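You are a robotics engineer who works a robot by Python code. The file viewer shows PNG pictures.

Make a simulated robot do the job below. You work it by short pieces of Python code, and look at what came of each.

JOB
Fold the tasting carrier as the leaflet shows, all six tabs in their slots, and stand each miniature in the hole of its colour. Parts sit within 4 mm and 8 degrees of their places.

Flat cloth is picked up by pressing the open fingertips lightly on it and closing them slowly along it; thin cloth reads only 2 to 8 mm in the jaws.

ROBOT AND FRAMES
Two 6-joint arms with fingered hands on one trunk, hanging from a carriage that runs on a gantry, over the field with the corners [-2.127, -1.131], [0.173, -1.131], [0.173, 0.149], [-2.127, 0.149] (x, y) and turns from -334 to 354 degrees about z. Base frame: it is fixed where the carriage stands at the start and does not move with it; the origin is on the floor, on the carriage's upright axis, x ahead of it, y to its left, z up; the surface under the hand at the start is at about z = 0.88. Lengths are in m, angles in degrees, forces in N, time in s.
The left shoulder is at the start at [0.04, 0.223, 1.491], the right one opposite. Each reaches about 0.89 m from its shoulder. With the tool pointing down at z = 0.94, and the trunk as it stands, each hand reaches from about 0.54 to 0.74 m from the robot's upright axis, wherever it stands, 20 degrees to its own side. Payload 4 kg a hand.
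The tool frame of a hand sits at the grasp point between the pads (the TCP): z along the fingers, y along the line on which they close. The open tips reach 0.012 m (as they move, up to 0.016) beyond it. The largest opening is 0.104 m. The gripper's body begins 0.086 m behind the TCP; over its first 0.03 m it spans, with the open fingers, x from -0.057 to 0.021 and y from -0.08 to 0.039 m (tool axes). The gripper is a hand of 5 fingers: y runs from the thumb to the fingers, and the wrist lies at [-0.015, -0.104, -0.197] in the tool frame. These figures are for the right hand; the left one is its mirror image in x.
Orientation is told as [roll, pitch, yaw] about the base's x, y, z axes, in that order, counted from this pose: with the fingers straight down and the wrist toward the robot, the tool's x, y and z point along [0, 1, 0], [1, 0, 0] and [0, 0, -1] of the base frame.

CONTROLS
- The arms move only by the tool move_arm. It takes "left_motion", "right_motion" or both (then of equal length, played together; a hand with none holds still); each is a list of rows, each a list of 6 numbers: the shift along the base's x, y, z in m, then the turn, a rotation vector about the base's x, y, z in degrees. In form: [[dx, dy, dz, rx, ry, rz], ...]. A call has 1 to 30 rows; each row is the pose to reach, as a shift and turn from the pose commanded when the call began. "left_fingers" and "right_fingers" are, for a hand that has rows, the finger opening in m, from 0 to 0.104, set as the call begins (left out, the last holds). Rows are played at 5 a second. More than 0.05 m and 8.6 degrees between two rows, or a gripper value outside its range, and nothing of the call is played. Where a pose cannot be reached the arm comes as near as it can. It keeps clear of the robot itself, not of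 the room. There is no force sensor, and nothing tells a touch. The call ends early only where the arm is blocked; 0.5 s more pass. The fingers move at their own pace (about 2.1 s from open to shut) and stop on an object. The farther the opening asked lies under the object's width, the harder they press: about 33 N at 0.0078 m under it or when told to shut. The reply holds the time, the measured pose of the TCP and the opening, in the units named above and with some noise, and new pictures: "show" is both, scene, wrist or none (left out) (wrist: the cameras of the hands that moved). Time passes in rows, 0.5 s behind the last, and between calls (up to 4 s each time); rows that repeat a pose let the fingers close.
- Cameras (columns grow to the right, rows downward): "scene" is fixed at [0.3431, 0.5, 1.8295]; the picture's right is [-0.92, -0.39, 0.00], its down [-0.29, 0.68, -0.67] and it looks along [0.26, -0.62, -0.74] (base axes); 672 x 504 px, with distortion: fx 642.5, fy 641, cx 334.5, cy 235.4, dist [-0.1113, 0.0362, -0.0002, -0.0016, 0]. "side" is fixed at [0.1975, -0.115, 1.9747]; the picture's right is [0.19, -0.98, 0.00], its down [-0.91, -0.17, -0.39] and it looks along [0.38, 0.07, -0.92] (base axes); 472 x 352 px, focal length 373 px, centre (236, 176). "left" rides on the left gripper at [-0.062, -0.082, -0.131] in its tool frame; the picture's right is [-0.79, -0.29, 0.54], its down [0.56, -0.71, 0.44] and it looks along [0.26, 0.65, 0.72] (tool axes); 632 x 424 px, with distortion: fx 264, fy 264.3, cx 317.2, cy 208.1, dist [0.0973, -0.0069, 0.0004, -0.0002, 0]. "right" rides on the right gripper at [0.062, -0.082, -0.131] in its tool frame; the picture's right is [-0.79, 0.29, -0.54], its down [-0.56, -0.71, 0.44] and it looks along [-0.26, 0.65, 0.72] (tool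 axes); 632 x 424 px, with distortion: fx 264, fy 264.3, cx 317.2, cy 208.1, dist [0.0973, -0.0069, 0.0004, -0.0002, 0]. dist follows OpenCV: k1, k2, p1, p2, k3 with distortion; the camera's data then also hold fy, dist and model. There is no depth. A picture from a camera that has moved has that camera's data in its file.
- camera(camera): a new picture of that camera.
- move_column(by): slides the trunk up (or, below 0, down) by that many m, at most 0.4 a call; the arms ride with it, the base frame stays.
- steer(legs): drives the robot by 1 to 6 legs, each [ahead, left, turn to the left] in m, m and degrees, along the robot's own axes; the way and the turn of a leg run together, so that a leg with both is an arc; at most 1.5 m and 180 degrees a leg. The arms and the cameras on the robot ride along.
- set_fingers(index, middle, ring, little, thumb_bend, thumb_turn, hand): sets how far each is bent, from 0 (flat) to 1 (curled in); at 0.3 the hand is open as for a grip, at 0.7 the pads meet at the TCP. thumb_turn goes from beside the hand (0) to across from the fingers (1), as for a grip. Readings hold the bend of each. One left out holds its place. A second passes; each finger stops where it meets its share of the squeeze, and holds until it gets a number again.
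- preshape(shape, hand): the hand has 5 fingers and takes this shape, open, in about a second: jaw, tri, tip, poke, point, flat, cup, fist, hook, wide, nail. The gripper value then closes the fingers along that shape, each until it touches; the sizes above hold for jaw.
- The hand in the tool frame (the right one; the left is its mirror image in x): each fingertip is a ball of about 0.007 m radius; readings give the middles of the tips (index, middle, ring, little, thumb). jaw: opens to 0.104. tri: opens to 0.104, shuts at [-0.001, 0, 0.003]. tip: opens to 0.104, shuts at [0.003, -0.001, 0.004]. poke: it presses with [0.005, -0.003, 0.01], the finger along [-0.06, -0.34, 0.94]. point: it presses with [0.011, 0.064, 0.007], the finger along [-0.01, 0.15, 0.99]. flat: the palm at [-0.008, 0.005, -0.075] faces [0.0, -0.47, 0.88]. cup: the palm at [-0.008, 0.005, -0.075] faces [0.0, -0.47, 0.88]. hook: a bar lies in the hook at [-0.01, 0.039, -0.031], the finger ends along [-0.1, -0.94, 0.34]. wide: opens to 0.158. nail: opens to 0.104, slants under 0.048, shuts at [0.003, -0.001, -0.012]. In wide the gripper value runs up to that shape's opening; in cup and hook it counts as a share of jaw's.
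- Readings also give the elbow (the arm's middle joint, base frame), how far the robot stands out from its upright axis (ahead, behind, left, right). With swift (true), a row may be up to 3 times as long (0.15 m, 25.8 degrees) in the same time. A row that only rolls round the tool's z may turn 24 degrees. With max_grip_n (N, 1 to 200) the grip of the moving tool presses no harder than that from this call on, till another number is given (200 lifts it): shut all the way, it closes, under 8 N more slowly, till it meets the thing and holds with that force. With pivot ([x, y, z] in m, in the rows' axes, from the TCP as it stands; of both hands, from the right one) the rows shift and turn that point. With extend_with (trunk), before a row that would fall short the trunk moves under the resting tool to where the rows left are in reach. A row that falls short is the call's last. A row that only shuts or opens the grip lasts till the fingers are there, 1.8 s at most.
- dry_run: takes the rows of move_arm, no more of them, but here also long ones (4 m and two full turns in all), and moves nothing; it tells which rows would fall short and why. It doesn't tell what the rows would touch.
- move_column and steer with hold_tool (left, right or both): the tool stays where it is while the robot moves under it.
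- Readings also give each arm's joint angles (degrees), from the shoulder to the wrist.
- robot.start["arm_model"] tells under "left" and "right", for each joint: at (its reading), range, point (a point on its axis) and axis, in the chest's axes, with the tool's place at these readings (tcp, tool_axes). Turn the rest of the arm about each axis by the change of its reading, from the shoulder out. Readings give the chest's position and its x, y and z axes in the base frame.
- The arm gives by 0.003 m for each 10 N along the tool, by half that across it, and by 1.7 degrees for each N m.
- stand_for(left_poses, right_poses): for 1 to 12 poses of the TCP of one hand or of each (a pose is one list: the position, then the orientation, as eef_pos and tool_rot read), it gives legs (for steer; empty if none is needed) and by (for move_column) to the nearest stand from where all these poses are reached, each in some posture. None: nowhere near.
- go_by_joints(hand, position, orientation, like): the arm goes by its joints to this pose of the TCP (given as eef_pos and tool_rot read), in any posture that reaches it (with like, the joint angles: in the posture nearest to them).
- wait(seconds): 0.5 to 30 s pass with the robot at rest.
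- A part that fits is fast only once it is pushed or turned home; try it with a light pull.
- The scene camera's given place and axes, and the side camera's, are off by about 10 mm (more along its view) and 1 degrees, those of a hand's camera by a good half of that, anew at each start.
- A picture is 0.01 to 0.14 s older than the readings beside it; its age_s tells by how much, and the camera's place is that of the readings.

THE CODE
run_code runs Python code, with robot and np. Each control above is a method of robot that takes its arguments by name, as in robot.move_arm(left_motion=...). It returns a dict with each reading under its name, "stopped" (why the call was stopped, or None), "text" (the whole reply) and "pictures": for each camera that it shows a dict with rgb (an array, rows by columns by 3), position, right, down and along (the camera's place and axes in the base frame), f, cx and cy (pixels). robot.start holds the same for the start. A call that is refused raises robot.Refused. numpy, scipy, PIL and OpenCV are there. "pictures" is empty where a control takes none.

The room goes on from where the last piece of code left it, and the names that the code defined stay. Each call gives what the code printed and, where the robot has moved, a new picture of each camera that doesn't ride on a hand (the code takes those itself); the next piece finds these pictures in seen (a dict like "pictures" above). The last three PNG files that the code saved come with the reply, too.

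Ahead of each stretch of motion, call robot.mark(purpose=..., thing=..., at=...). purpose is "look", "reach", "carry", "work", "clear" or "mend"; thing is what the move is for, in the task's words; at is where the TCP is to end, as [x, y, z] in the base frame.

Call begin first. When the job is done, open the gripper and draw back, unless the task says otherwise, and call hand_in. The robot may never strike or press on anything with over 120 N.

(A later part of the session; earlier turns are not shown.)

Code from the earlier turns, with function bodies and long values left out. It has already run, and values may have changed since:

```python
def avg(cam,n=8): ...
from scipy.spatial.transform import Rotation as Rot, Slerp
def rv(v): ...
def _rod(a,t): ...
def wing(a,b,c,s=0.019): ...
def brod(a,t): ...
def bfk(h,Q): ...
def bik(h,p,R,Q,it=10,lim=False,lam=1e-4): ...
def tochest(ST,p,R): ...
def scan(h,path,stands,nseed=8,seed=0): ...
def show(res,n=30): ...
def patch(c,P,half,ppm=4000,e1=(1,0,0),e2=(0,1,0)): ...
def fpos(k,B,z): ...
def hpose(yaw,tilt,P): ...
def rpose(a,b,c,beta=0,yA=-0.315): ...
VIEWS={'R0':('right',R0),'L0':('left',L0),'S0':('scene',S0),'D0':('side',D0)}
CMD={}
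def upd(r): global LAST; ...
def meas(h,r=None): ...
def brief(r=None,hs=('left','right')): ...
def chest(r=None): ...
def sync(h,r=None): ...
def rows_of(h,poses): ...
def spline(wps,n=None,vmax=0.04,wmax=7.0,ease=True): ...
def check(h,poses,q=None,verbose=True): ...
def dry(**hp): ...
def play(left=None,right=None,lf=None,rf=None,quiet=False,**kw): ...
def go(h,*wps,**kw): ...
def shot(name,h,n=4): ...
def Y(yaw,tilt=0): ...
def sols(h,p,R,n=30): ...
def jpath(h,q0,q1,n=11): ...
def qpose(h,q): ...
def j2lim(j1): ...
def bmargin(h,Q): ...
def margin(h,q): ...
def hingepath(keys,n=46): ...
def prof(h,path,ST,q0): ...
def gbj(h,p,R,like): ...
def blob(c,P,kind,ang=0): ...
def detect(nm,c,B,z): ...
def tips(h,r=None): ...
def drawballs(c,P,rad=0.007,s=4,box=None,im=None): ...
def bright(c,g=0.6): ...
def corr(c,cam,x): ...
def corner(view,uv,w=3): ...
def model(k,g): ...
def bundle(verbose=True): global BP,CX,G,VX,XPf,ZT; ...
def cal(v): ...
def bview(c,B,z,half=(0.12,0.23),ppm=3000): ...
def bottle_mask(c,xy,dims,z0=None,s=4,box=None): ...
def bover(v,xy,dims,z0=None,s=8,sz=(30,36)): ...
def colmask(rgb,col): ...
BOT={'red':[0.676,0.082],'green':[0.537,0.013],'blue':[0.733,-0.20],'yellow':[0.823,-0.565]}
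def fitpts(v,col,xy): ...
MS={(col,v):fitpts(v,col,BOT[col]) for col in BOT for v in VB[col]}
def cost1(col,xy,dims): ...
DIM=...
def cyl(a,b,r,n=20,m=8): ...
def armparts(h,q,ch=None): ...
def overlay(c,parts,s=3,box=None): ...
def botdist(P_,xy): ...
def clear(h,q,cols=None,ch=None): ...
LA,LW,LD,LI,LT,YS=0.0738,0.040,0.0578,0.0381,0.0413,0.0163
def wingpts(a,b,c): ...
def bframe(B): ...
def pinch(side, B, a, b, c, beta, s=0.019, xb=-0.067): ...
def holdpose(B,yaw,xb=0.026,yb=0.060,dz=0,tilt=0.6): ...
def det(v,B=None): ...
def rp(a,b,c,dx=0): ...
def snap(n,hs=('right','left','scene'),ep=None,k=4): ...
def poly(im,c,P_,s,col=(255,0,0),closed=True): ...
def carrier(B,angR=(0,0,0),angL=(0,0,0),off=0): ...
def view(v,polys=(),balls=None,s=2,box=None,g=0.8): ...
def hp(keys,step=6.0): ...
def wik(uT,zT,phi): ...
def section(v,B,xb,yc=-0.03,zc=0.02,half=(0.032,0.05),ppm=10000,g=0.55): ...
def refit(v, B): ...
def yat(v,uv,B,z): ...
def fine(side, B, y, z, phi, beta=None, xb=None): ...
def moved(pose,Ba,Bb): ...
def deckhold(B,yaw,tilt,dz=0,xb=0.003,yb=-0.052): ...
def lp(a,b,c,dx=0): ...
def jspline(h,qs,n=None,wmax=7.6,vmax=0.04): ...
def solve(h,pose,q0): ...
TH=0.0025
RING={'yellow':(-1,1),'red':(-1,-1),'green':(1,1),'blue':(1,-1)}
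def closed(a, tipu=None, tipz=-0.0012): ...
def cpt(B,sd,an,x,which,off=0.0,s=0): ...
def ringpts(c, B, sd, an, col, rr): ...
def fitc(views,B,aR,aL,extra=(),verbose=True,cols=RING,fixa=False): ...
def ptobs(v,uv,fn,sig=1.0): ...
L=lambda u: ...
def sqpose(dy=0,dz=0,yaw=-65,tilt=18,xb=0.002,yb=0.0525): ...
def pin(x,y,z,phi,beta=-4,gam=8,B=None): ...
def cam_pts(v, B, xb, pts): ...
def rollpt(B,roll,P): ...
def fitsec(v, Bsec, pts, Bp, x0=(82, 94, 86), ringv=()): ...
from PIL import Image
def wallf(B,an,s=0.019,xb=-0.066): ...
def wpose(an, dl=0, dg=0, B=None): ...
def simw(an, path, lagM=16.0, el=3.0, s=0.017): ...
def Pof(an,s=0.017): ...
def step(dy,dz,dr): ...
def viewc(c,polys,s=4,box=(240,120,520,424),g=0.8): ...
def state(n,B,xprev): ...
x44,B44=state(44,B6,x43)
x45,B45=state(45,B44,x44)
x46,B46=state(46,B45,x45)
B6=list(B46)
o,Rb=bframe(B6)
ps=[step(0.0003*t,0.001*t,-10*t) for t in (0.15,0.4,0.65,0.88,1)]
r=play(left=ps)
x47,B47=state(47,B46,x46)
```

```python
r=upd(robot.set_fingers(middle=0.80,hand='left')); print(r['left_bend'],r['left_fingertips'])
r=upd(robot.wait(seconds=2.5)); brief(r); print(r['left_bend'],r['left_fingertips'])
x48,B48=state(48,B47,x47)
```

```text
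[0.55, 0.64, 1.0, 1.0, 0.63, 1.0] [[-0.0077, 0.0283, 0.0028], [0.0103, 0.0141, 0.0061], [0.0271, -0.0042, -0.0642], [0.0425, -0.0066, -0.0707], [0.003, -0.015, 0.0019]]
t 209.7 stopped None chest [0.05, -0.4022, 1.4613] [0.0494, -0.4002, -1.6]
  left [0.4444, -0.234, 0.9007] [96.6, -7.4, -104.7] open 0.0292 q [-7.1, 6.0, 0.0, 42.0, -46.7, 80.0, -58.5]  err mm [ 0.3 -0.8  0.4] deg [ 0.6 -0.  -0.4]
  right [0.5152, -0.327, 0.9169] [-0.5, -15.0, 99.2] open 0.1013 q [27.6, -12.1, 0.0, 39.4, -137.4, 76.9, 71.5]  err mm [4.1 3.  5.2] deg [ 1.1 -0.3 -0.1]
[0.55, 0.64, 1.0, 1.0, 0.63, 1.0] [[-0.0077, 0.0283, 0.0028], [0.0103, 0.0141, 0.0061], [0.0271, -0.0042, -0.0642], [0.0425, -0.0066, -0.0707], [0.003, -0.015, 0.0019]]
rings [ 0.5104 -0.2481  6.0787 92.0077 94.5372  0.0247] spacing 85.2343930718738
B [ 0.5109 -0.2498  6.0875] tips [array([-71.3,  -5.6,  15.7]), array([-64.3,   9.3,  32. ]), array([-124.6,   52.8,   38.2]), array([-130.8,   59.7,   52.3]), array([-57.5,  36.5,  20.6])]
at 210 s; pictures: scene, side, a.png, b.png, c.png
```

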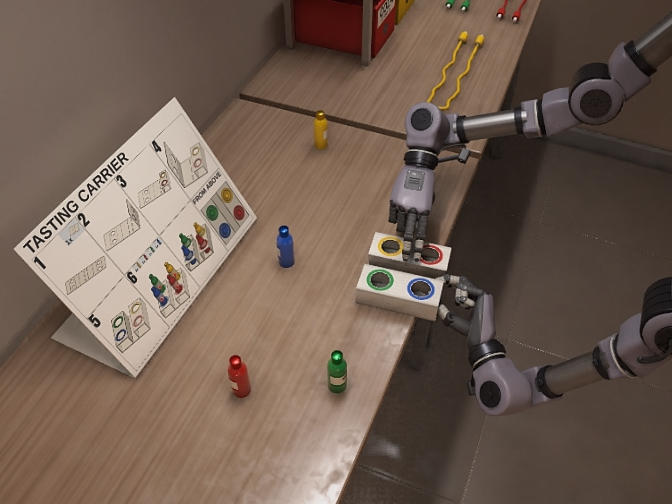

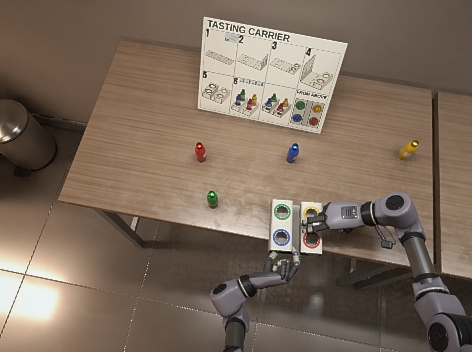

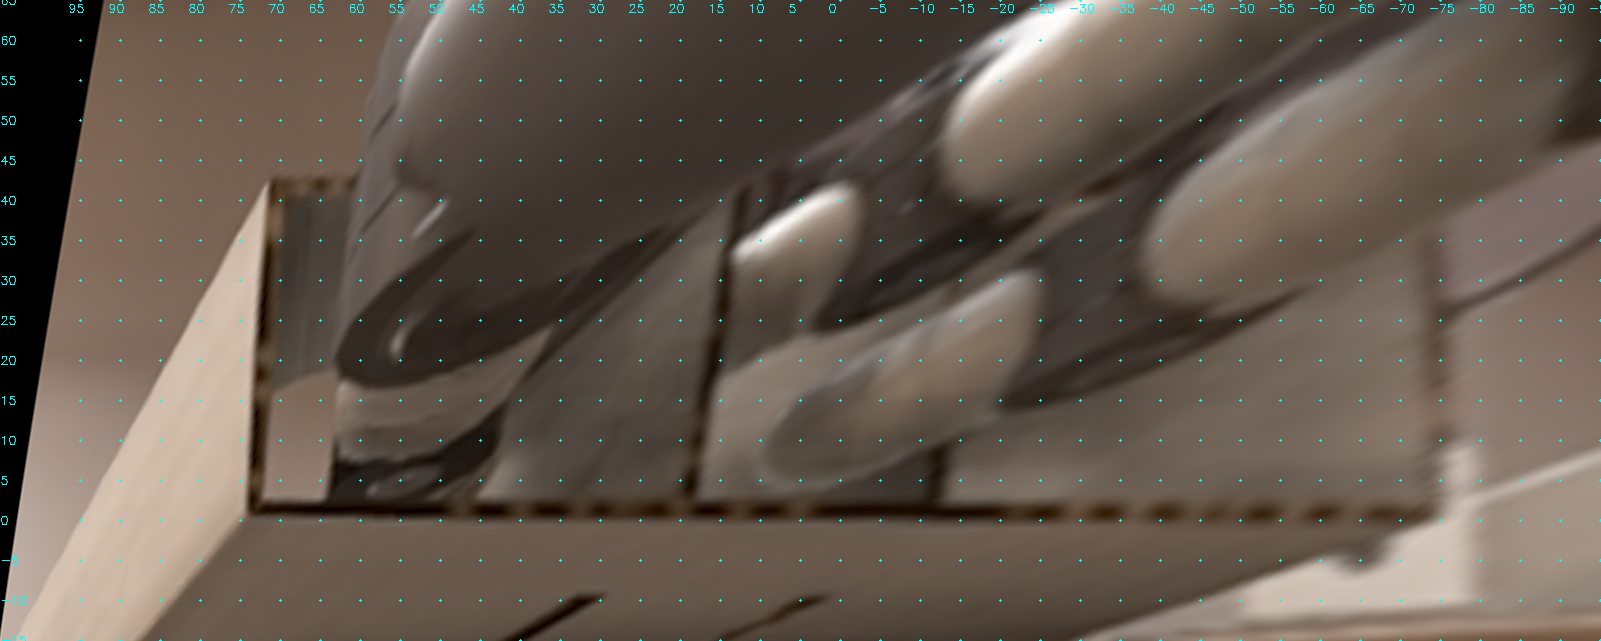

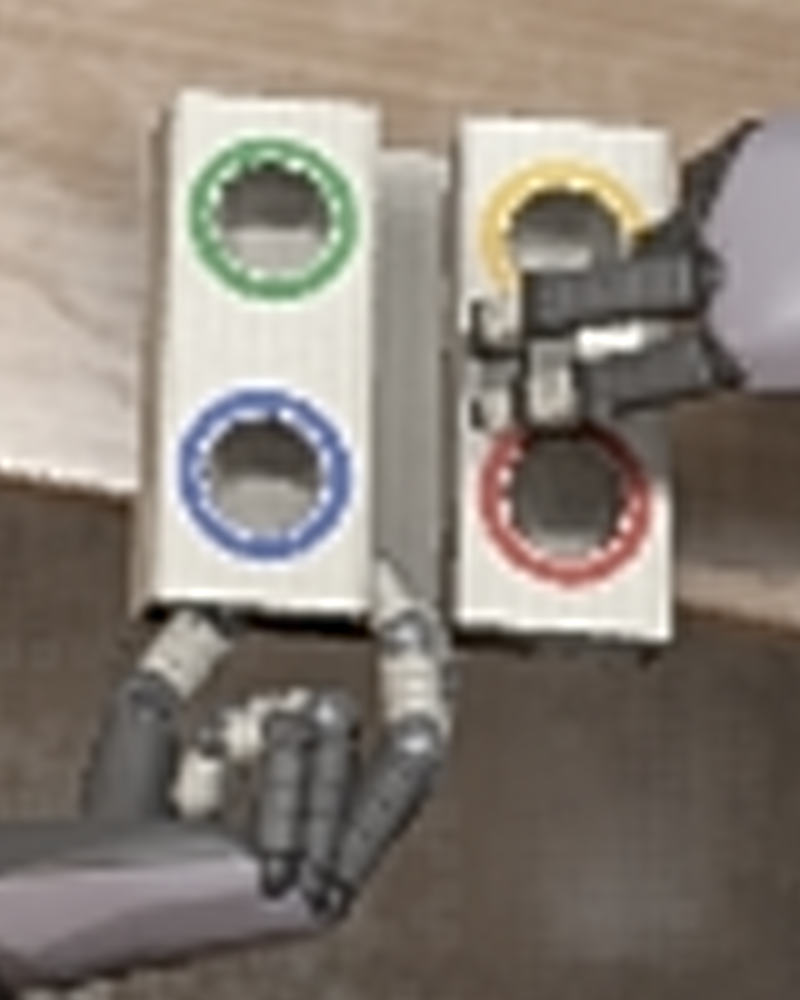

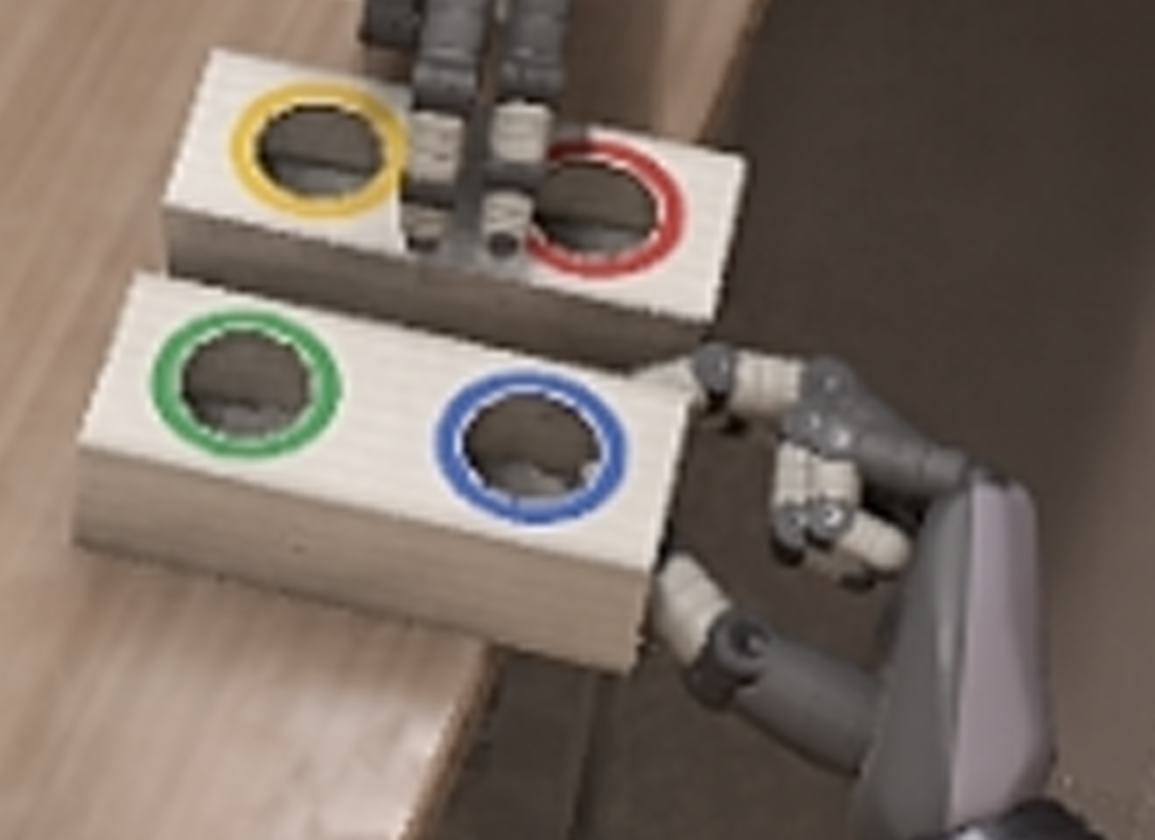

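```python
B6=list(B48); o,Rb=bframe(B6); C37=CMD['left']
pe=C37[0]+Rb@np.array([-0.034,0.002,0.012])
robot.mark(purpose='clear',thing='left tube of the carrier',at=pe.round(4).tolist())
r=upd(robot.set_fingers(index=0.61,middle=0.60,hand='left')); print(r['left_bend'],[(Rb.T@(t-o)*1000).round(1) for t in tips('left')])
ps=go('left',(C37[0]+Rb@np.array([-0.018,0,0.001]),C37[1]),(pe,C37[1]),vmax=0.012)
check('left',ps); play(left=ps)
x49,B49=state(49,B48,x48)
```

```text
[0.6, 0.6, 1.0, 1.0, 0.62, 1.0] [array([-67.5,   0.9,  16.8]), array([-68.6,   4. ,  32.3]), array([-125.1,   51.1,   38.6]), array([-131.3,   58.1,   52.7]), array([-57.7,  35.5,  21. ])]
left n 6 min margin [ 52.  17.  40. 118.  35. 113.] max step 2.6 err 0.0 end [-14.   6.   0.  51. -46.  78. -57.]
t 212.3 stopped None chest [0.0501, -0.4024, 1.4613] [0.0494, -0.4002, -1.6]
  left [0.4114, -0.2353, 0.9132] [96.7, -7.9, -104.5] open 0.0221 q [-14.1, 6.1, 0.0, 51.0, -45.9, 78.5, -57.1]  err mm [ 1.3 -0.5  0.9] deg [ 0.1 -0.  -0.2]
  right [0.5166, -0.328, 0.917] [-0.4, -15.0, 99.2] open 0.1013 q [27.6, -12.1, 0.0, 39.3, -137.5, 77.0, 71.5]  err mm [5.5 2.  5.3] deg [ 1.  -0.2 -0.1]
rings [ 0.5102 -0.2479  6.0384 92.0073 94.399   0.0247] spacing 85.33091191783274
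B [ 0.5106 -0.2496  6.0472] tips [array([-99.8,   4.4,  28.7]), array([-101.2,    6.5,   44.3]), array([-157.5,   54.6,   50.5]), array([-163.6,   61.6,   64.6]), array([-90. ,  39. ,  32.9])]
at 212 s; pictures: scene, side, a.png, b.png, c.png
```

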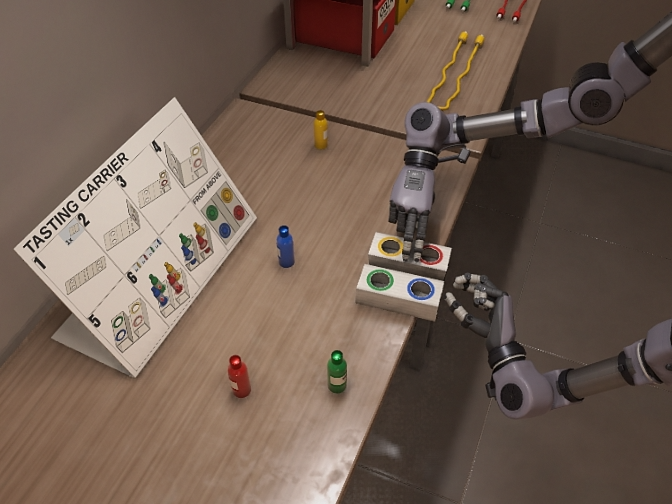

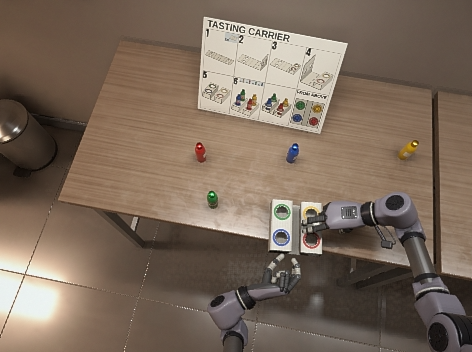

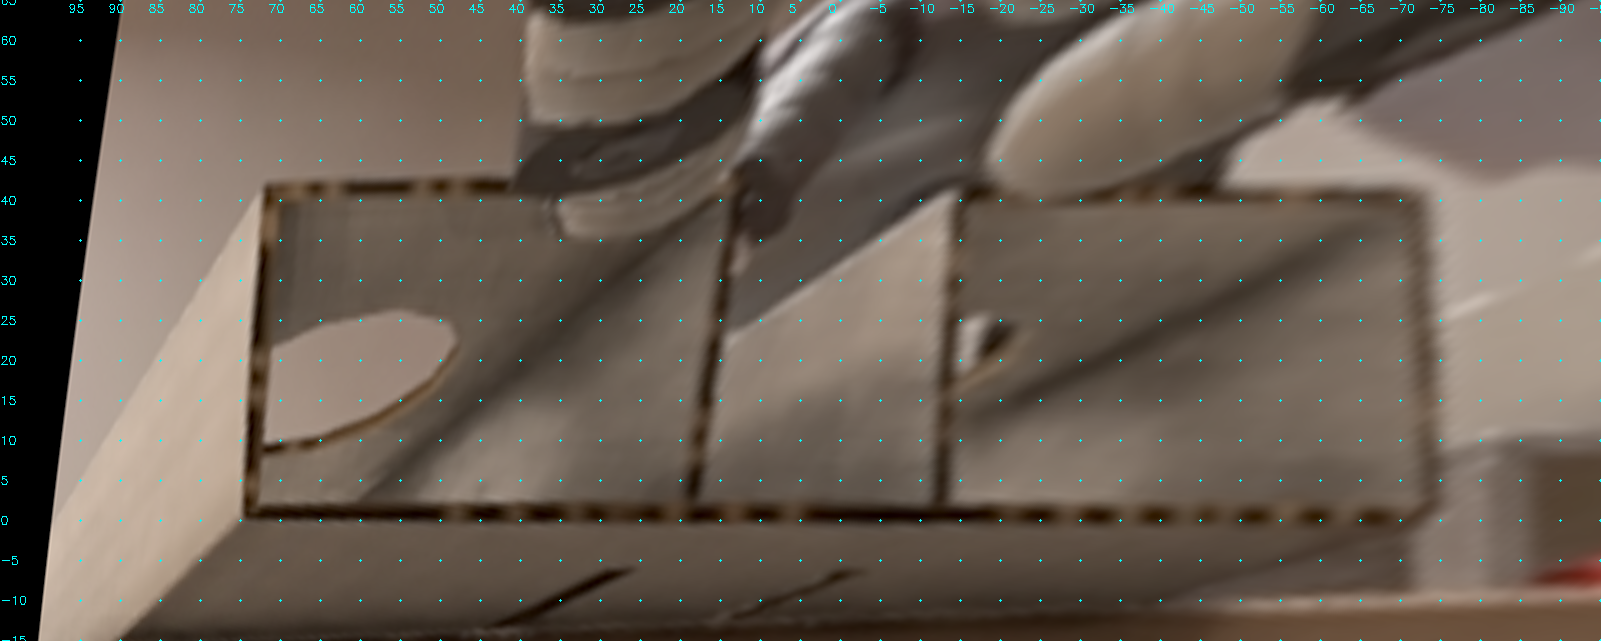

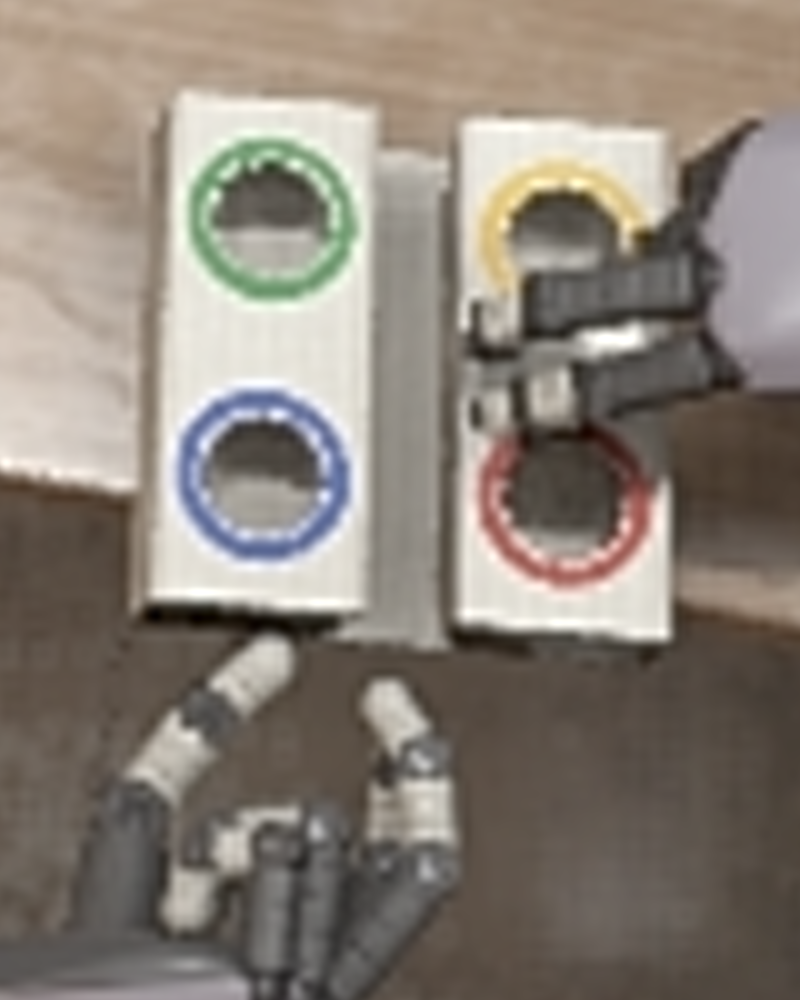

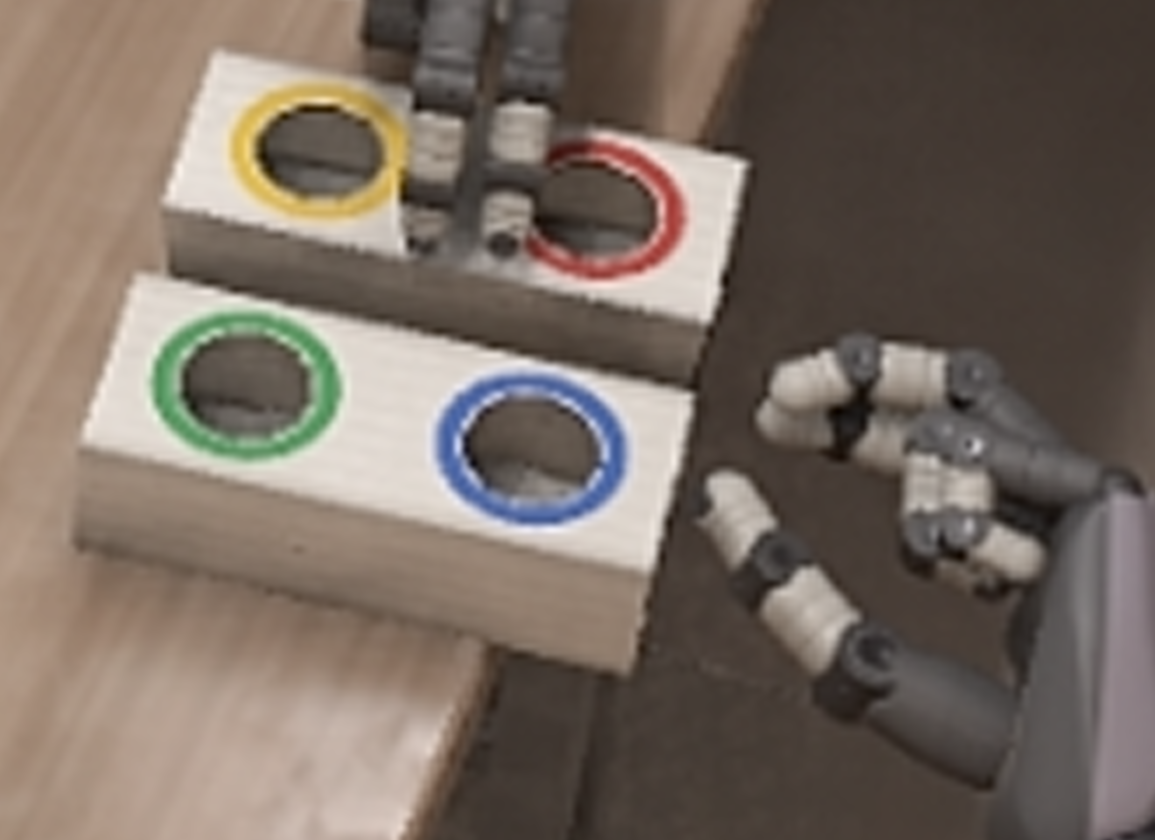

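```python
ZTAB=ZT-TH
VB={c:['S49','D49'] for c in BOT}
for c in BOT:
    for v in VB[c]: MS[c,v]=fitpts(v,c,BOT[c])
from scipy.optimize import minimize
BOT0={c:BOT[c].copy() for c in BOT}; ims=[]
for c in BOT:
    res=[]
    for vs in (['S49'],['D49'],['S49','D49']):
        VB[c]=vs
        s=minimize(lambda x:cost1(c,BOT0[c]+x/1000,DIM),[0,0],method='Nelder-Mead',options=dict(initial_simplex=[[0,0],[2,0],[0,2]],xatol=0.05,fatol=1)); res.append(BOT0[c]+s.x/1000)
    print(c,np.round(res,4).tolist()); BOT[c]=res[2]
    ims.append(np.vstack([bover(v,BOT[c],DIM,s=6) for v in ('S49','D49')]))
Image.fromarray(np.hstack(ims)).save('a.png')
BF=[B49[0]+0.066,B49[1],B49[2]]
HOLE=lambda B:{c:cpt(B,RING[c][0],closed(91.5),RING[c][1]*G[0],'H',TH/2) for c in RING}
H=HOLE(BF); print(H)
def reach(h,xy,zs,ST,yaws=range(-180,180,15),tilt=0):
    out=[]
    for yw in yaws:
        path=[(np.r_[xy[:2],z],Y(yw,tilt)) for z in zs]
        S_,sid,Q0,Q,mg,stp=scan(h,path,np.array([ST],float),nseed=14)
        br={}
        for q,m in zip(Q,mg): k='F' if q[5]>0 else 'N'; br[k]=max(br.get(k,0),m)
        if br: out.append('%d:%s'%(yw,''.join('%s%d'%kv for kv in sorted(br.items()))))
    return ' '.join(out)
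```

```text
red [[0.6866, 0.0749], [0.6865, 0.0748], [0.6864, 0.0749]]
green [[0.546, -0.0014], [0.5443, 0.0058], [0.5431, 0.0051]]
blue [[0.7379, -0.2089], [0.7394, -0.2088], [0.7378, -0.2086]]
yellow [[0.8174, -0.5625], [0.8186, -0.563], [0.8177, -0.5627]]
{'yellow': array([ 0.619 , -0.2892,  0.9226]), 'red': array([ 0.5435, -0.2972,  0.9226]), 'green': array([ 0.6098, -0.202 ,  0.9226]), 'blue': array([ 0.5343, -0.21  ,  0.9226])}
at 212 s; pictures: a.png
```

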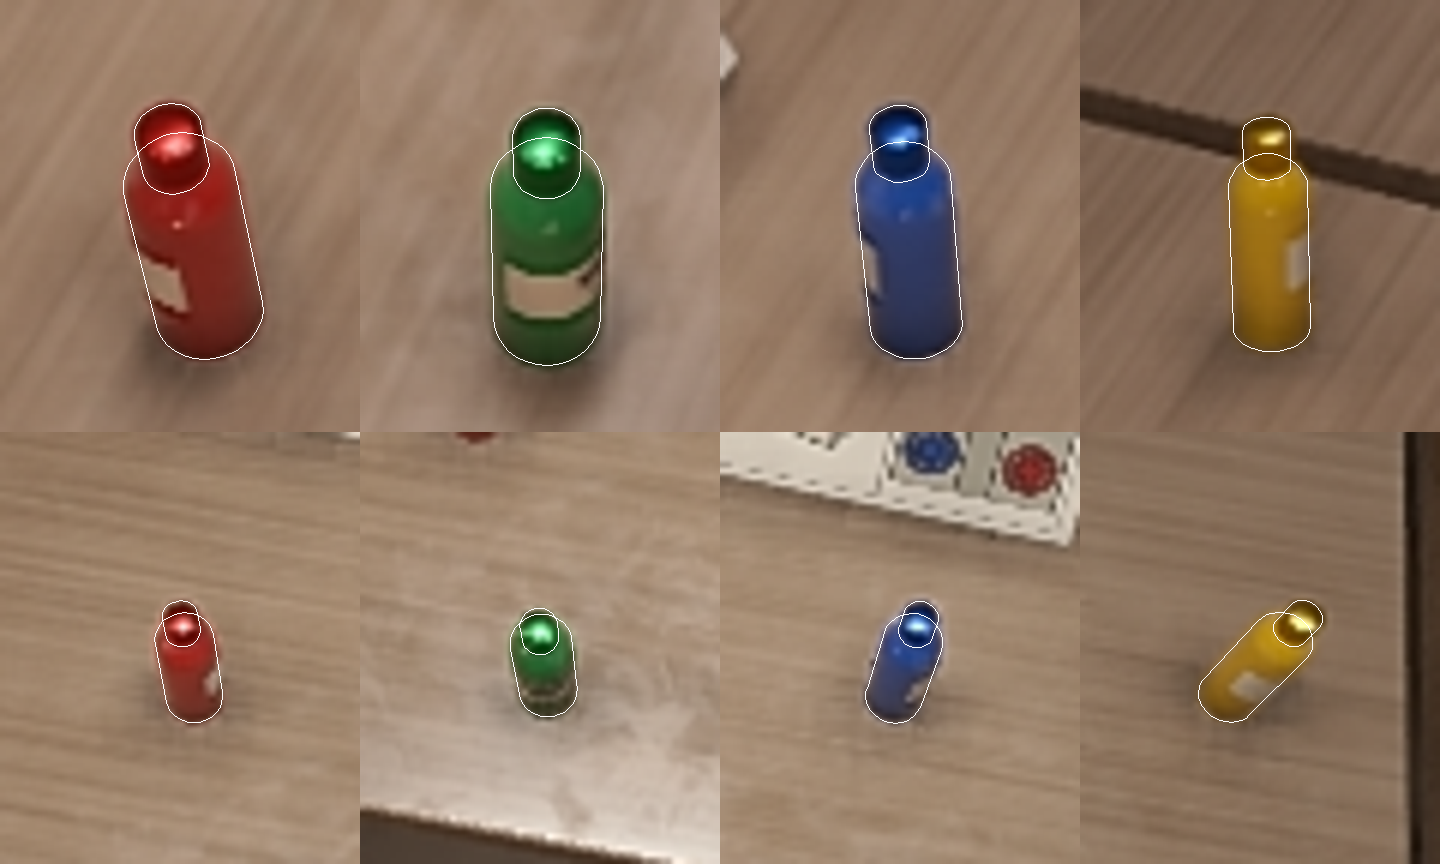

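```python
cp,cR=chest(); ST0=[cp[0],cp[1],cp[2],np.degrees(np.arctan2(cR[1,0],cR[0,0]))]; print(ST0)
ZG=ZTAB+0.060
for tilt in (0,20):
  print('tilt',tilt)
  for h,cols in (('left',['green','red','blue']),('right',['yellow','blue','red'])):
    for c in cols:
        print(h,c,'pick ',reach(h,BOT[c],(ZG+0.10,ZG+0.05,ZG),ST0,tilt=tilt))
        print(h,c,'place',reach(h,H[c],(ZG+0.10,ZG+0.05,ZG),ST0,tilt=tilt))
```

```text
[np.float64(0.0501), np.float64(-0.4024), np.float64(1.4613), np.float64(-1.787940274296258)]
tilt 0
left green pick  -105:F6 -90:F14N9 -75:F24N21 -60:F35N32 -45:F47N42 -30:F33N39 -15:F10N36 0:N34 15:F10N34 30:N35 45:N30 60:N24 75:N18 90:N11 105:N4
left green place -105:F11N2 -90:F17N8 -75:F25N15 -60:F32N21 -45:F28N25 -30:F19N22 -15:F3N13 0:N3 30:F0 45:F12 60:F13 75:F10 90:F4 105:N0 120:N0
left red pick  -15:N29 0:F17N42 15:N43 30:N40 45:N37 60:N29 75:N5
left red place -120:F0 -105:F7 -90:F14N3 -75:F22N6 -60:F22 -45:F14 -30:F4
left blue pick  -30:F15N22 -15:F4N19 0:N16 15:N13 30:F2N11 45:F12N10
left blue place -105:F6 -90:F15N4 -75:F23N11 -60:F31N18 -45:F29N23 -30:F13N15 -15:N3 30:F2 45:F9
right yellow pick  
right yellow place 
right blue pick  
right blue place 
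right red pick  
right red place 
tilt 20
left green pick  -75:N24 -60:F31N41 -45:F48N49 -30:F57N39 -15:F30N34 0:N33 15:N33 30:N35 45:N30 60:F11N26 75:F18N23 90:F9N20 105:F0N10 120:N0
left green place -90:N14 -75:F31N27 -60:F40N36 -45:F39N33 -30:F31N28 -15:F5N16 30:F11
left red pick  -15:F11N44 0:F26N48 15:N42 30:N38 45:N35 60:F10N31 75:F22
left red place -105:F10N3 -90:F22N14 -75:F33N25 -60:F32N23 -45:F30N8 -30:F20
left blue pick  -45:N30 -30:F29N26 -15:F17N20 0:N11 15:N4 30:F19N1 45:F13N1
left blue place -105:F7N2 -90:F20N16 -75:F34N30 -60:F42N33 -45:F42N27 -30:F23N23 -15:N9
right yellow pick  
right yellow place 75:F0
right blue pick  
right blue place 
right red pick  
right red place
at 212 s; pictures: none, as the robot has not moved
```

```python
import itertools,time
stands=np.array([[x,y,z,hd] for x in (0.05,0.11,0.165) for y in (-0.40,-0.33,-0.26,-0.19) for z in (1.36,1.41,1.46,1.51) for hd in (-16,-2,12)])
def grid(h,xy,yaws,zs=(ZG+0.09,ZG+0.045,ZG),tilt=0):
    out=np.zeros((2,len(stands),len(yaws)))
    for j,yw in enumerate(yaws):
        S_,sid,Q0,Q,mg,stp=scan(h,[(np.r_[xy[:2],z],Y(yw,tilt)) for z in zs],stands,nseed=8)
        for i,q,m in zip(sid,Q,mg):
            k=int(q[5]>0); out[k,i,j]=max(out[k,i,j],m)
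    return out
t0=time.time(); YL=list(range(-105,16,15)); YR=[-y for y in YL]; GR={}
for c in ('green','red','blue'):
    GR[c,0]=grid('left',BOT[c],YL); GR[c,1]=grid('left',H[c],YL)
GR['yellow',0]=grid('right',BOT['yellow'],YR); GR['yellow',1]=grid('right',H['yellow'],YR)
print(time.time()-t0)
for k,nm in ((1,'F'),(0,'N')):
    sc=np.array([v[k].max(1) for v in GR.values()]); tot=sc.min(0)
    print(nm,list(GR))
    for i in np.argsort(-tot)[:8]: print(stands[i],sc[:,i].round(0),[ (YR if key[0]=='yellow' else YL)[v[k,i].argmax()] for key,v in GR.items()])
    ty=sc[-2:].min(0); print('yellow only')
    for i in np.argsort(-ty)[:5]: print(stands[i],sc[:,i].round(0),[YR[GR['yellow',j][k,i].argmax()] for j in (0,1)])
```

```text
16.25011157989502
F [('green', 0), ('green', 1), ('red', 0), ('red', 1), ('blue', 0), ('blue', 1), ('yellow', 0), ('yellow', 1)]
[ 0.11 -0.4   1.46 12.  ] [40. 22. 20.  8.  7. 22. 20. 14.] [-30, -60, 0, -90, -30, -60, 30, 105]
[ 0.11 -0.4   1.41 12.  ] [34. 19. 29.  5. 14. 19. 28. 13.] [-30, -60, -15, -75, -45, -45, 45, 105]
[ 0.165 -0.4    1.51  12.   ] [43. 24. 24.  7. 16. 26. 31.  5.] [-30, -60, -15, -75, -45, -60, 45, 105]
[ 0.165 -0.4    1.46  12.   ] [40. 23. 34.  5. 19. 21. 36.  3.] [-45, -60, -15, -75, -60, -60, 60, 105]
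[ 0.11 -0.33  1.41 -2.  ] [43. 24. 38. 13. 26. 22.  5.  3.] [-60, -60, -45, -75, -75, -60, 15, 105]
[ 0.11 -0.33  1.36 -2.  ] [41. 19. 33. 10. 22. 17. 15.  2.] [-60, -45, -45, -60, -60, -45, 30, 105]
[ 0.11 -0.4   1.36 12.  ] [29. 17. 31.  1. 18. 13. 32. 11.] [-30, -45, -30, -60, -60, -45, 60, 90]
[  0.05  -0.4    1.36 -16.  ] [32. 33. 42. 25. 32. 39.  0.  0.] [-90, -60, -30, -75, -45, -75, 105, 105]
yellow only
[ 0.165 -0.19   1.41  12.   ] [21.  0. 25.  0.  0.  0. 35. 26.] [30, 60]
[ 0.165 -0.26   1.51  12.   ] [33.  0. 32.  0.  0.  0. 30. 26.] [30, 90]
[ 0.165 -0.19   1.51  12.   ] [26.  0. 28.  0.  0.  0. 25. 36.] [15, 75]
[ 0.165 -0.26   1.46  12.   ] [33.  0. 32.  0.  5.  0. 34. 25.] [45, 75]
[ 0.11 -0.19  1.36 12.  ] [14.  0. 22.  0.  0.  0. 33. 24.] [30, 60]
N [('green', 0), ('green', 1), ('red', 0), ('red', 1), ('blue', 0), ('blue', 1), ('yellow', 0), ('yellow', 1)]
[  0.05  -0.4    1.36 -16.  ] [23. 28. 56. 12. 30. 23.  0.  0.] [-105, -60, -15, -30, -15, -90, 105, 105]
[ 0.05 -0.4   1.36 -2.  ] [36. 17. 38.  0. 25. 11.  0.  0.] [-45, -30, 0, -105, -45, -30, 105, 105]
[ 0.05 -0.4   1.36 12.  ] [23. 10. 31.  0.  7.  0. 31.  0.] [15, -60, 0, -105, -30, -105, 30, 105]
[  0.05  -0.4    1.41 -16.  ] [36. 32. 61. 19. 36. 25.  0.  0.] [-90, -60, -15, -60, -30, -90, 105, 105]
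[ 0.05 -0.4   1.41 -2.  ] [40. 22. 45.  4. 25. 17.  0.  0.] [-45, -30, 0, -75, -45, -45, 105, 105]
[ 0.05 -0.4   1.41 12.  ] [30. 11. 28.  0.  5.  2. 28.  1.] [0, -75, 15, -105, -15, -75, 15, 105]
[  0.05  -0.4    1.46 -16.  ] [47. 36. 63. 26. 40. 28.  0.  0.] [-75, -60, 0, -60, -45, -75, 105, 105]
[ 0.05 -0.4   1.46 -2.  ] [43. 26. 44.  7. 22. 25.  0.  0.] [-45, -45, 0, -75, -30, -45, 105, 105]
yellow only
[ 0.11 -0.19  1.46 12.  ] [ 1.  0. 19.  0.  0.  0. 45. 23.] [0, 60]
[ 0.165 -0.19   1.51  12.   ] [ 0.  0. 21.  0.  0.  0. 49. 23.] [15, 75]
[ 0.11 -0.19  1.51 12.  ] [ 5.  0. 18.  0.  0.  0. 22. 25.] [-15, 60]
[ 0.165 -0.19   1.46  12.   ] [ 0.  0. 18.  0.  0.  0. 51. 21.] [15, 60]
[ 0.05 -0.19  1.41 12.  ] [ 3.  0. 17.  0.  0.  0. 20. 22.] [-15, 45]
at 212 s; pictures: none, as the robot has not moved
```

```python
pr,Rr=CMD['right']
slide=go('right',(pr+[0.066,0,0],Rr),n=10)
pe=pr+[0.066,0,0]
park=(np.array([0.60,-0.55,1.05]),Y(60))
away=spline([(pe,Rr),(pe+[0,-0.002,0.03],Rr),(pe+[0.005,-0.05,0.085],Y(92,8)),park],n=14)
RP=slide+away; check('right',RP)
o,Rb=bframe(BF)
def presspose(B,dz,yaw=-66,tilt=-5):
    o,Rb=bframe(B); R=Y(yaw+B[2],tilt); return o+Rb@np.array([0.0,0.0225,LW+TH/2+0.008+dz])-R@np.array([0.0005,0.034,0.007]),R
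hov=presspose(BF,0.04)
pl,Rl=CMD['left']; g=Slerp([0,1],Rot.from_matrix([Rl,hov[1]])); print('turn',np.degrees(Rot.from_matrix(hov[1]@Rl.T).magnitude()))
LP=spline([CMD['left'],(pl+[0.004,0.012,0.04],g(0.15).as_matrix()),(np.array([0.47,-0.19,1.0]),g(0.5).as_matrix()),(hov[0]+[-0.015,0.012,0.025],g(0.9).as_matrix()),hov],n=24)
Q=check('left',LP); print(Q[::3].round(0)); print([clear('left',q)[0] for q in Q[::4]])
dry(left=LP,right=RP)
def body(h,p,R):
    s=1 if h=='right' else -1
    return np.array([p+R@np.array([s*x,y,z]) for x,y,z in ((0,0.05,0.01),(0,0.07,-0.03),(0,0.05,-0.09),(0,-0.05,0.01),(-0.055,0.03,-0.05),(0.02,0.03,-0.05),(0,0.025,-0.13))])
print([round(np.min(np.linalg.norm(body('left',*a)[:,None]-body('right',*b)[None],axis=2)),3) for a,b in zip(LP,RP)])
```

```text
right n 24 min margin [ 74.   3. -77.  26.  38. 100.] max step 23.8 err 0.0256 end [ 96.   1.   0. -75. -93.  32.  36.]
turn 103.55310740629191
left n 24 min margin [37. 17. 42. 30. 35. 54.] max step 14.2 err 0.0 end [  16.   18.    0.   79. -134.   80.  118.]
[[ -16.    6.    0.   56.  -46.   75.  -54.]
 [ -26.    8.    0.   78.  -49.   57.  -35.]
 [ -29.   12.    0.   91.  -58.   42.  -10.]
 [ -27.   19.    0.   99.  -77.   33.   26.]
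 [ -20.   26.    0.  102. -101.   36.   67.]
 [ -10.   28.    0.  102. -117.   49.   95.]
 [   1.   25.    0.   96. -125.   65.  109.]
 [  12.   21.    0.   86. -131.   78.  117.]]
[(238, 'j7', 'green'), (237, 'j7', 'green'), (218, 'j7', 'green'), (190, 'j6', 'green'), (163, 'j6', 'green'), (157, 'j6', 'green')]
dry: right hand would fall short: row 7, 8, 9, 10, 11 (row 7: joint 3 at its end (1 is at the shoulder); short by 0.005 m and 0.0 degrees; another posture of the arm reaches the last pose; with extend_with the robot looks for a place from which the rows are in reach)
left fingertips at the last pose, as now bent (base frame): [[0.561, -0.22, 0.975], [0.576, -0.211, 0.975], [0.582, -0.187, 1.046], [0.594, -0.177, 1.053], [0.552, -0.184, 0.981]]
right fingertips at the last pose, as now bent (base frame): [[0.621, -0.494, 1.048], [0.639, -0.503, 1.047], [0.62, -0.568, 1.106], [0.633, -0.579, 1.113], [0.571, -0.601, 1.05]]
[np.float64(0.099), np.float64(0.099), np.float64(0.102), np.float64(0.106), np.float64(0.111), np.float64(0.114), np.float64(0.117), np.float64(0.117), np.float64(0.116), np.float64(0.112), np.float64(0.101), np.float64(0.089), np.float64(0.086), np.float64(0.092), np.float64(0.098), np.float64(0.105), np.float64(0.116), np.float64(0.132), np.float64(0.15), np.float64(0.171), np.float64(0.194), np.float64(0.217), np.float64(0.235), np.float64(0.244)]
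at 212 s; pictures: scene, side
```

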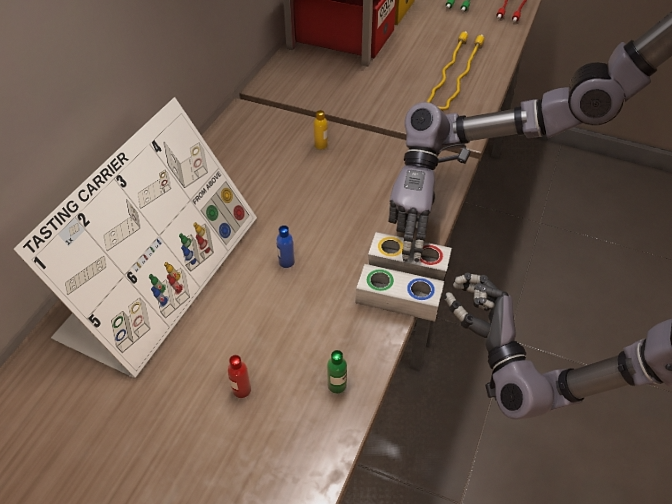

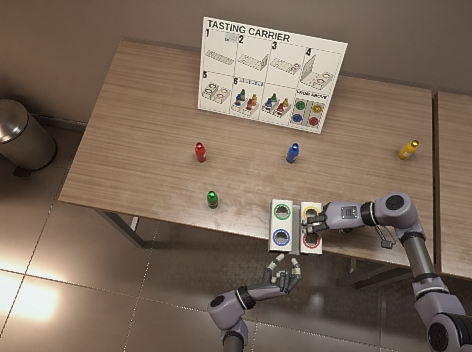

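```python
tp=np.mean(tips('right')[:2],0); tpc=tp-(meas('right')[0]-pr)
def slid(t,dx,dyaw,dy=0,dz=0):
    M=rv([0,0,dyaw*t]); return tpc+np.array([dx*t,dy*t,dz])+M@(pr-tpc),M@Rr
for dx,dyaw,dy in ((0.06,-6,0),(0.06,-8,0),(0.06,-8,-0.006),(0.055,-6,-0.004)):
    w=np.r_[0.4,0.8,1,1,1,1,1,1,0.8,0.4]; ts=np.cumsum(w)/w.sum()
    slide=[slid(t,dx,dyaw,dy) for t in ts]; check('right',slide)
dx,dyaw,dy=0.06,-8,-0.005
slide=[slid(t,dx,dyaw,dy) for t in ts]; pe,Re=slide[-1]
for park in ((np.array([0.58,-0.55,1.06]),Y(45)),(np.array([0.56,-0.53,1.06]),Y(55)),(np.array([0.58,-0.55,1.06]),Y(35))):
    away=spline([(pe,Re),(pe+[0,-0.003,0.03],Re),(pe+[0.002,-0.055,0.085],Y(80,8)),park],n=14)
    RP=slide+away; Q=check('right',RP)
print(Q[::3].round(0))
```

```text
right n 10 min margin [ 94.   3.  14.  25.  38. 100.] max step 3.5 err 0.0 end [  41.  -11.    0.   16. -132.   65.   67.]
right n 10 min margin [ 93.   3.  21.  25.  38. 100.] max step 2.4 err 0.0 end [  37.  -11.    0.   23. -133.   66.   71.]
right n 10 min margin [ 93.   3.  22.  26.  38. 100.] max step 2.2 err 0.0 end [  36.  -11.    0.   24. -133.   66.   71.]
right n 10 min margin [ 93.   3.  20.  25.  38. 100.] max step 2.5 err 0.0 end [  38.  -11.    0.   22. -133.   67.   69.]
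right n 24 min margin [86.  3. 22. 18. 30. 35.] max step 12.4 err 0.0 end [  20.    8.    0.   91. -146.   84.  137.]
right n 24 min margin [85.  3. 22. 19. 27. 43.] max step 10.3 err 0.0 end [  19.    6.    0.   91. -144.   88.  129.]
right n 24 min margin [84.  3. 22. 12. 32. 25.] max step 13.0 err 0.0 end [  18.    7.    0.   95. -152.   82.  147.]
[[  27.  -12.    0.   39. -138.   77.   72.]
 [  30.  -12.    0.   35. -137.   73.   72.]
 [  34.  -11.    0.   29. -135.   69.   72.]
 [  36.  -11.    0.   24. -133.   66.   71.]
 [  27.  -11.    0.   53. -140.   78.   89.]
 [  21.   -6.    0.   75. -144.   83.  108.]
 [  19.   -1.    0.   86. -146.   83.  125.]
 [  18.    5.    0.   93. -150.   82.  141.]]
at 212 s; pictures: none, as the robot has not moved
```

```python
park=(np.array([0.56,-0.53,1.06]),Y(55))
away=spline([(pe,Re),(pe+[0,-0.003,0.03],Re),(pe+[0.002,-0.055,0.085],Y(80,8)),park],n=14)
RP=slide+away
BF=[B49[0]+0.06,B49[1]-0.004,1.0]; hov=presspose(BF,0.035); g=Slerp([0,1],Rot.from_matrix([Rl,hov[1]]))
LP=spline([CMD['left'],(pl+[-0.006,0.010,0.04],g(0.13).as_matrix()),(np.array([0.465,-0.19,1.0]),g(0.5).as_matrix()),(hov[0]+[-0.015,0.012,0.025],g(0.9).as_matrix()),hov],n=24)
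check('left',LP); r=dry(left=LP,right=RP)
if 'short' not in r['text'].split('\n')[0] or 'no row' in r['text']:
    robot.mark(purpose='carry',thing='folded carrier back onto the table',at=pe.round(4).tolist())
    r=play(left=LP,right=RP,lf=0.055); print(r['left_shape'],r['left_fingertips'],r['left_bend'])
    snap(50,('left','scene','right'),k=5); VIEWS['D50']=('side',avg('side',6))
    Image.fromarray(view('L50',s=2)).save('a.png'); Image.fromarray(view('S50',(),s=6,box=(290,200,480,350))).save('b.png')
```

```text
left n 24 min margin [36. 17. 42. 30. 33. 60.] max step 13.6 err 0.0 end [  17.   17.    0.   77. -134.   82.  112.]
dry: every row is in reach
left fingertips at the last pose, as now bent (base frame): [[0.558, -0.223, 0.97], [0.573, -0.215, 0.97], [0.581, -0.192, 1.041], [0.595, -0.183, 1.048], [0.552, -0.186, 0.976]]
right fingertips at the last pose, as now bent (base frame): [[0.586, -0.475, 1.058], [0.603, -0.487, 1.057], [0.579, -0.55, 1.116], [0.59, -0.562, 1.123], [0.527, -0.578, 1.06]]
t 218.2 stopped None chest [0.0497, -0.4023, 1.4613] [0.0494, -0.4002, -1.6]
  left [0.5557, -0.2018, 0.977] [0.2, 5.0, -64.8] open 0.0543 q [16.6, 17.4, 0.0, 77.6, -133.9, 81.8, 112.4]  err mm [-0.  -0.6  1.5] deg [ 0.1 -0.2  0.2]
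  right [0.5619, -0.5291, 1.0621] [0.0, -0.1, 55.0] open 0.1011 q [19.5, 5.8, 0.0, 91.2, -144.0, 88.4, 128.6]  err mm [1.9 0.9 2.1] deg [ 0.1 -0.1 -0. ]
tri [[-0.009, 0.0336, 0.0035], [0.0104, 0.0342, 0.0041], [0.026, -0.0069, -0.0547], [0.0415, -0.01, -0.0624], [0.0003, -0.0345, 0.0027]] [0.49, 0.49, 0.95, 0.96, 0.49, 1.0]
at 218 s; pictures: scene, side, a.png, b.png
```

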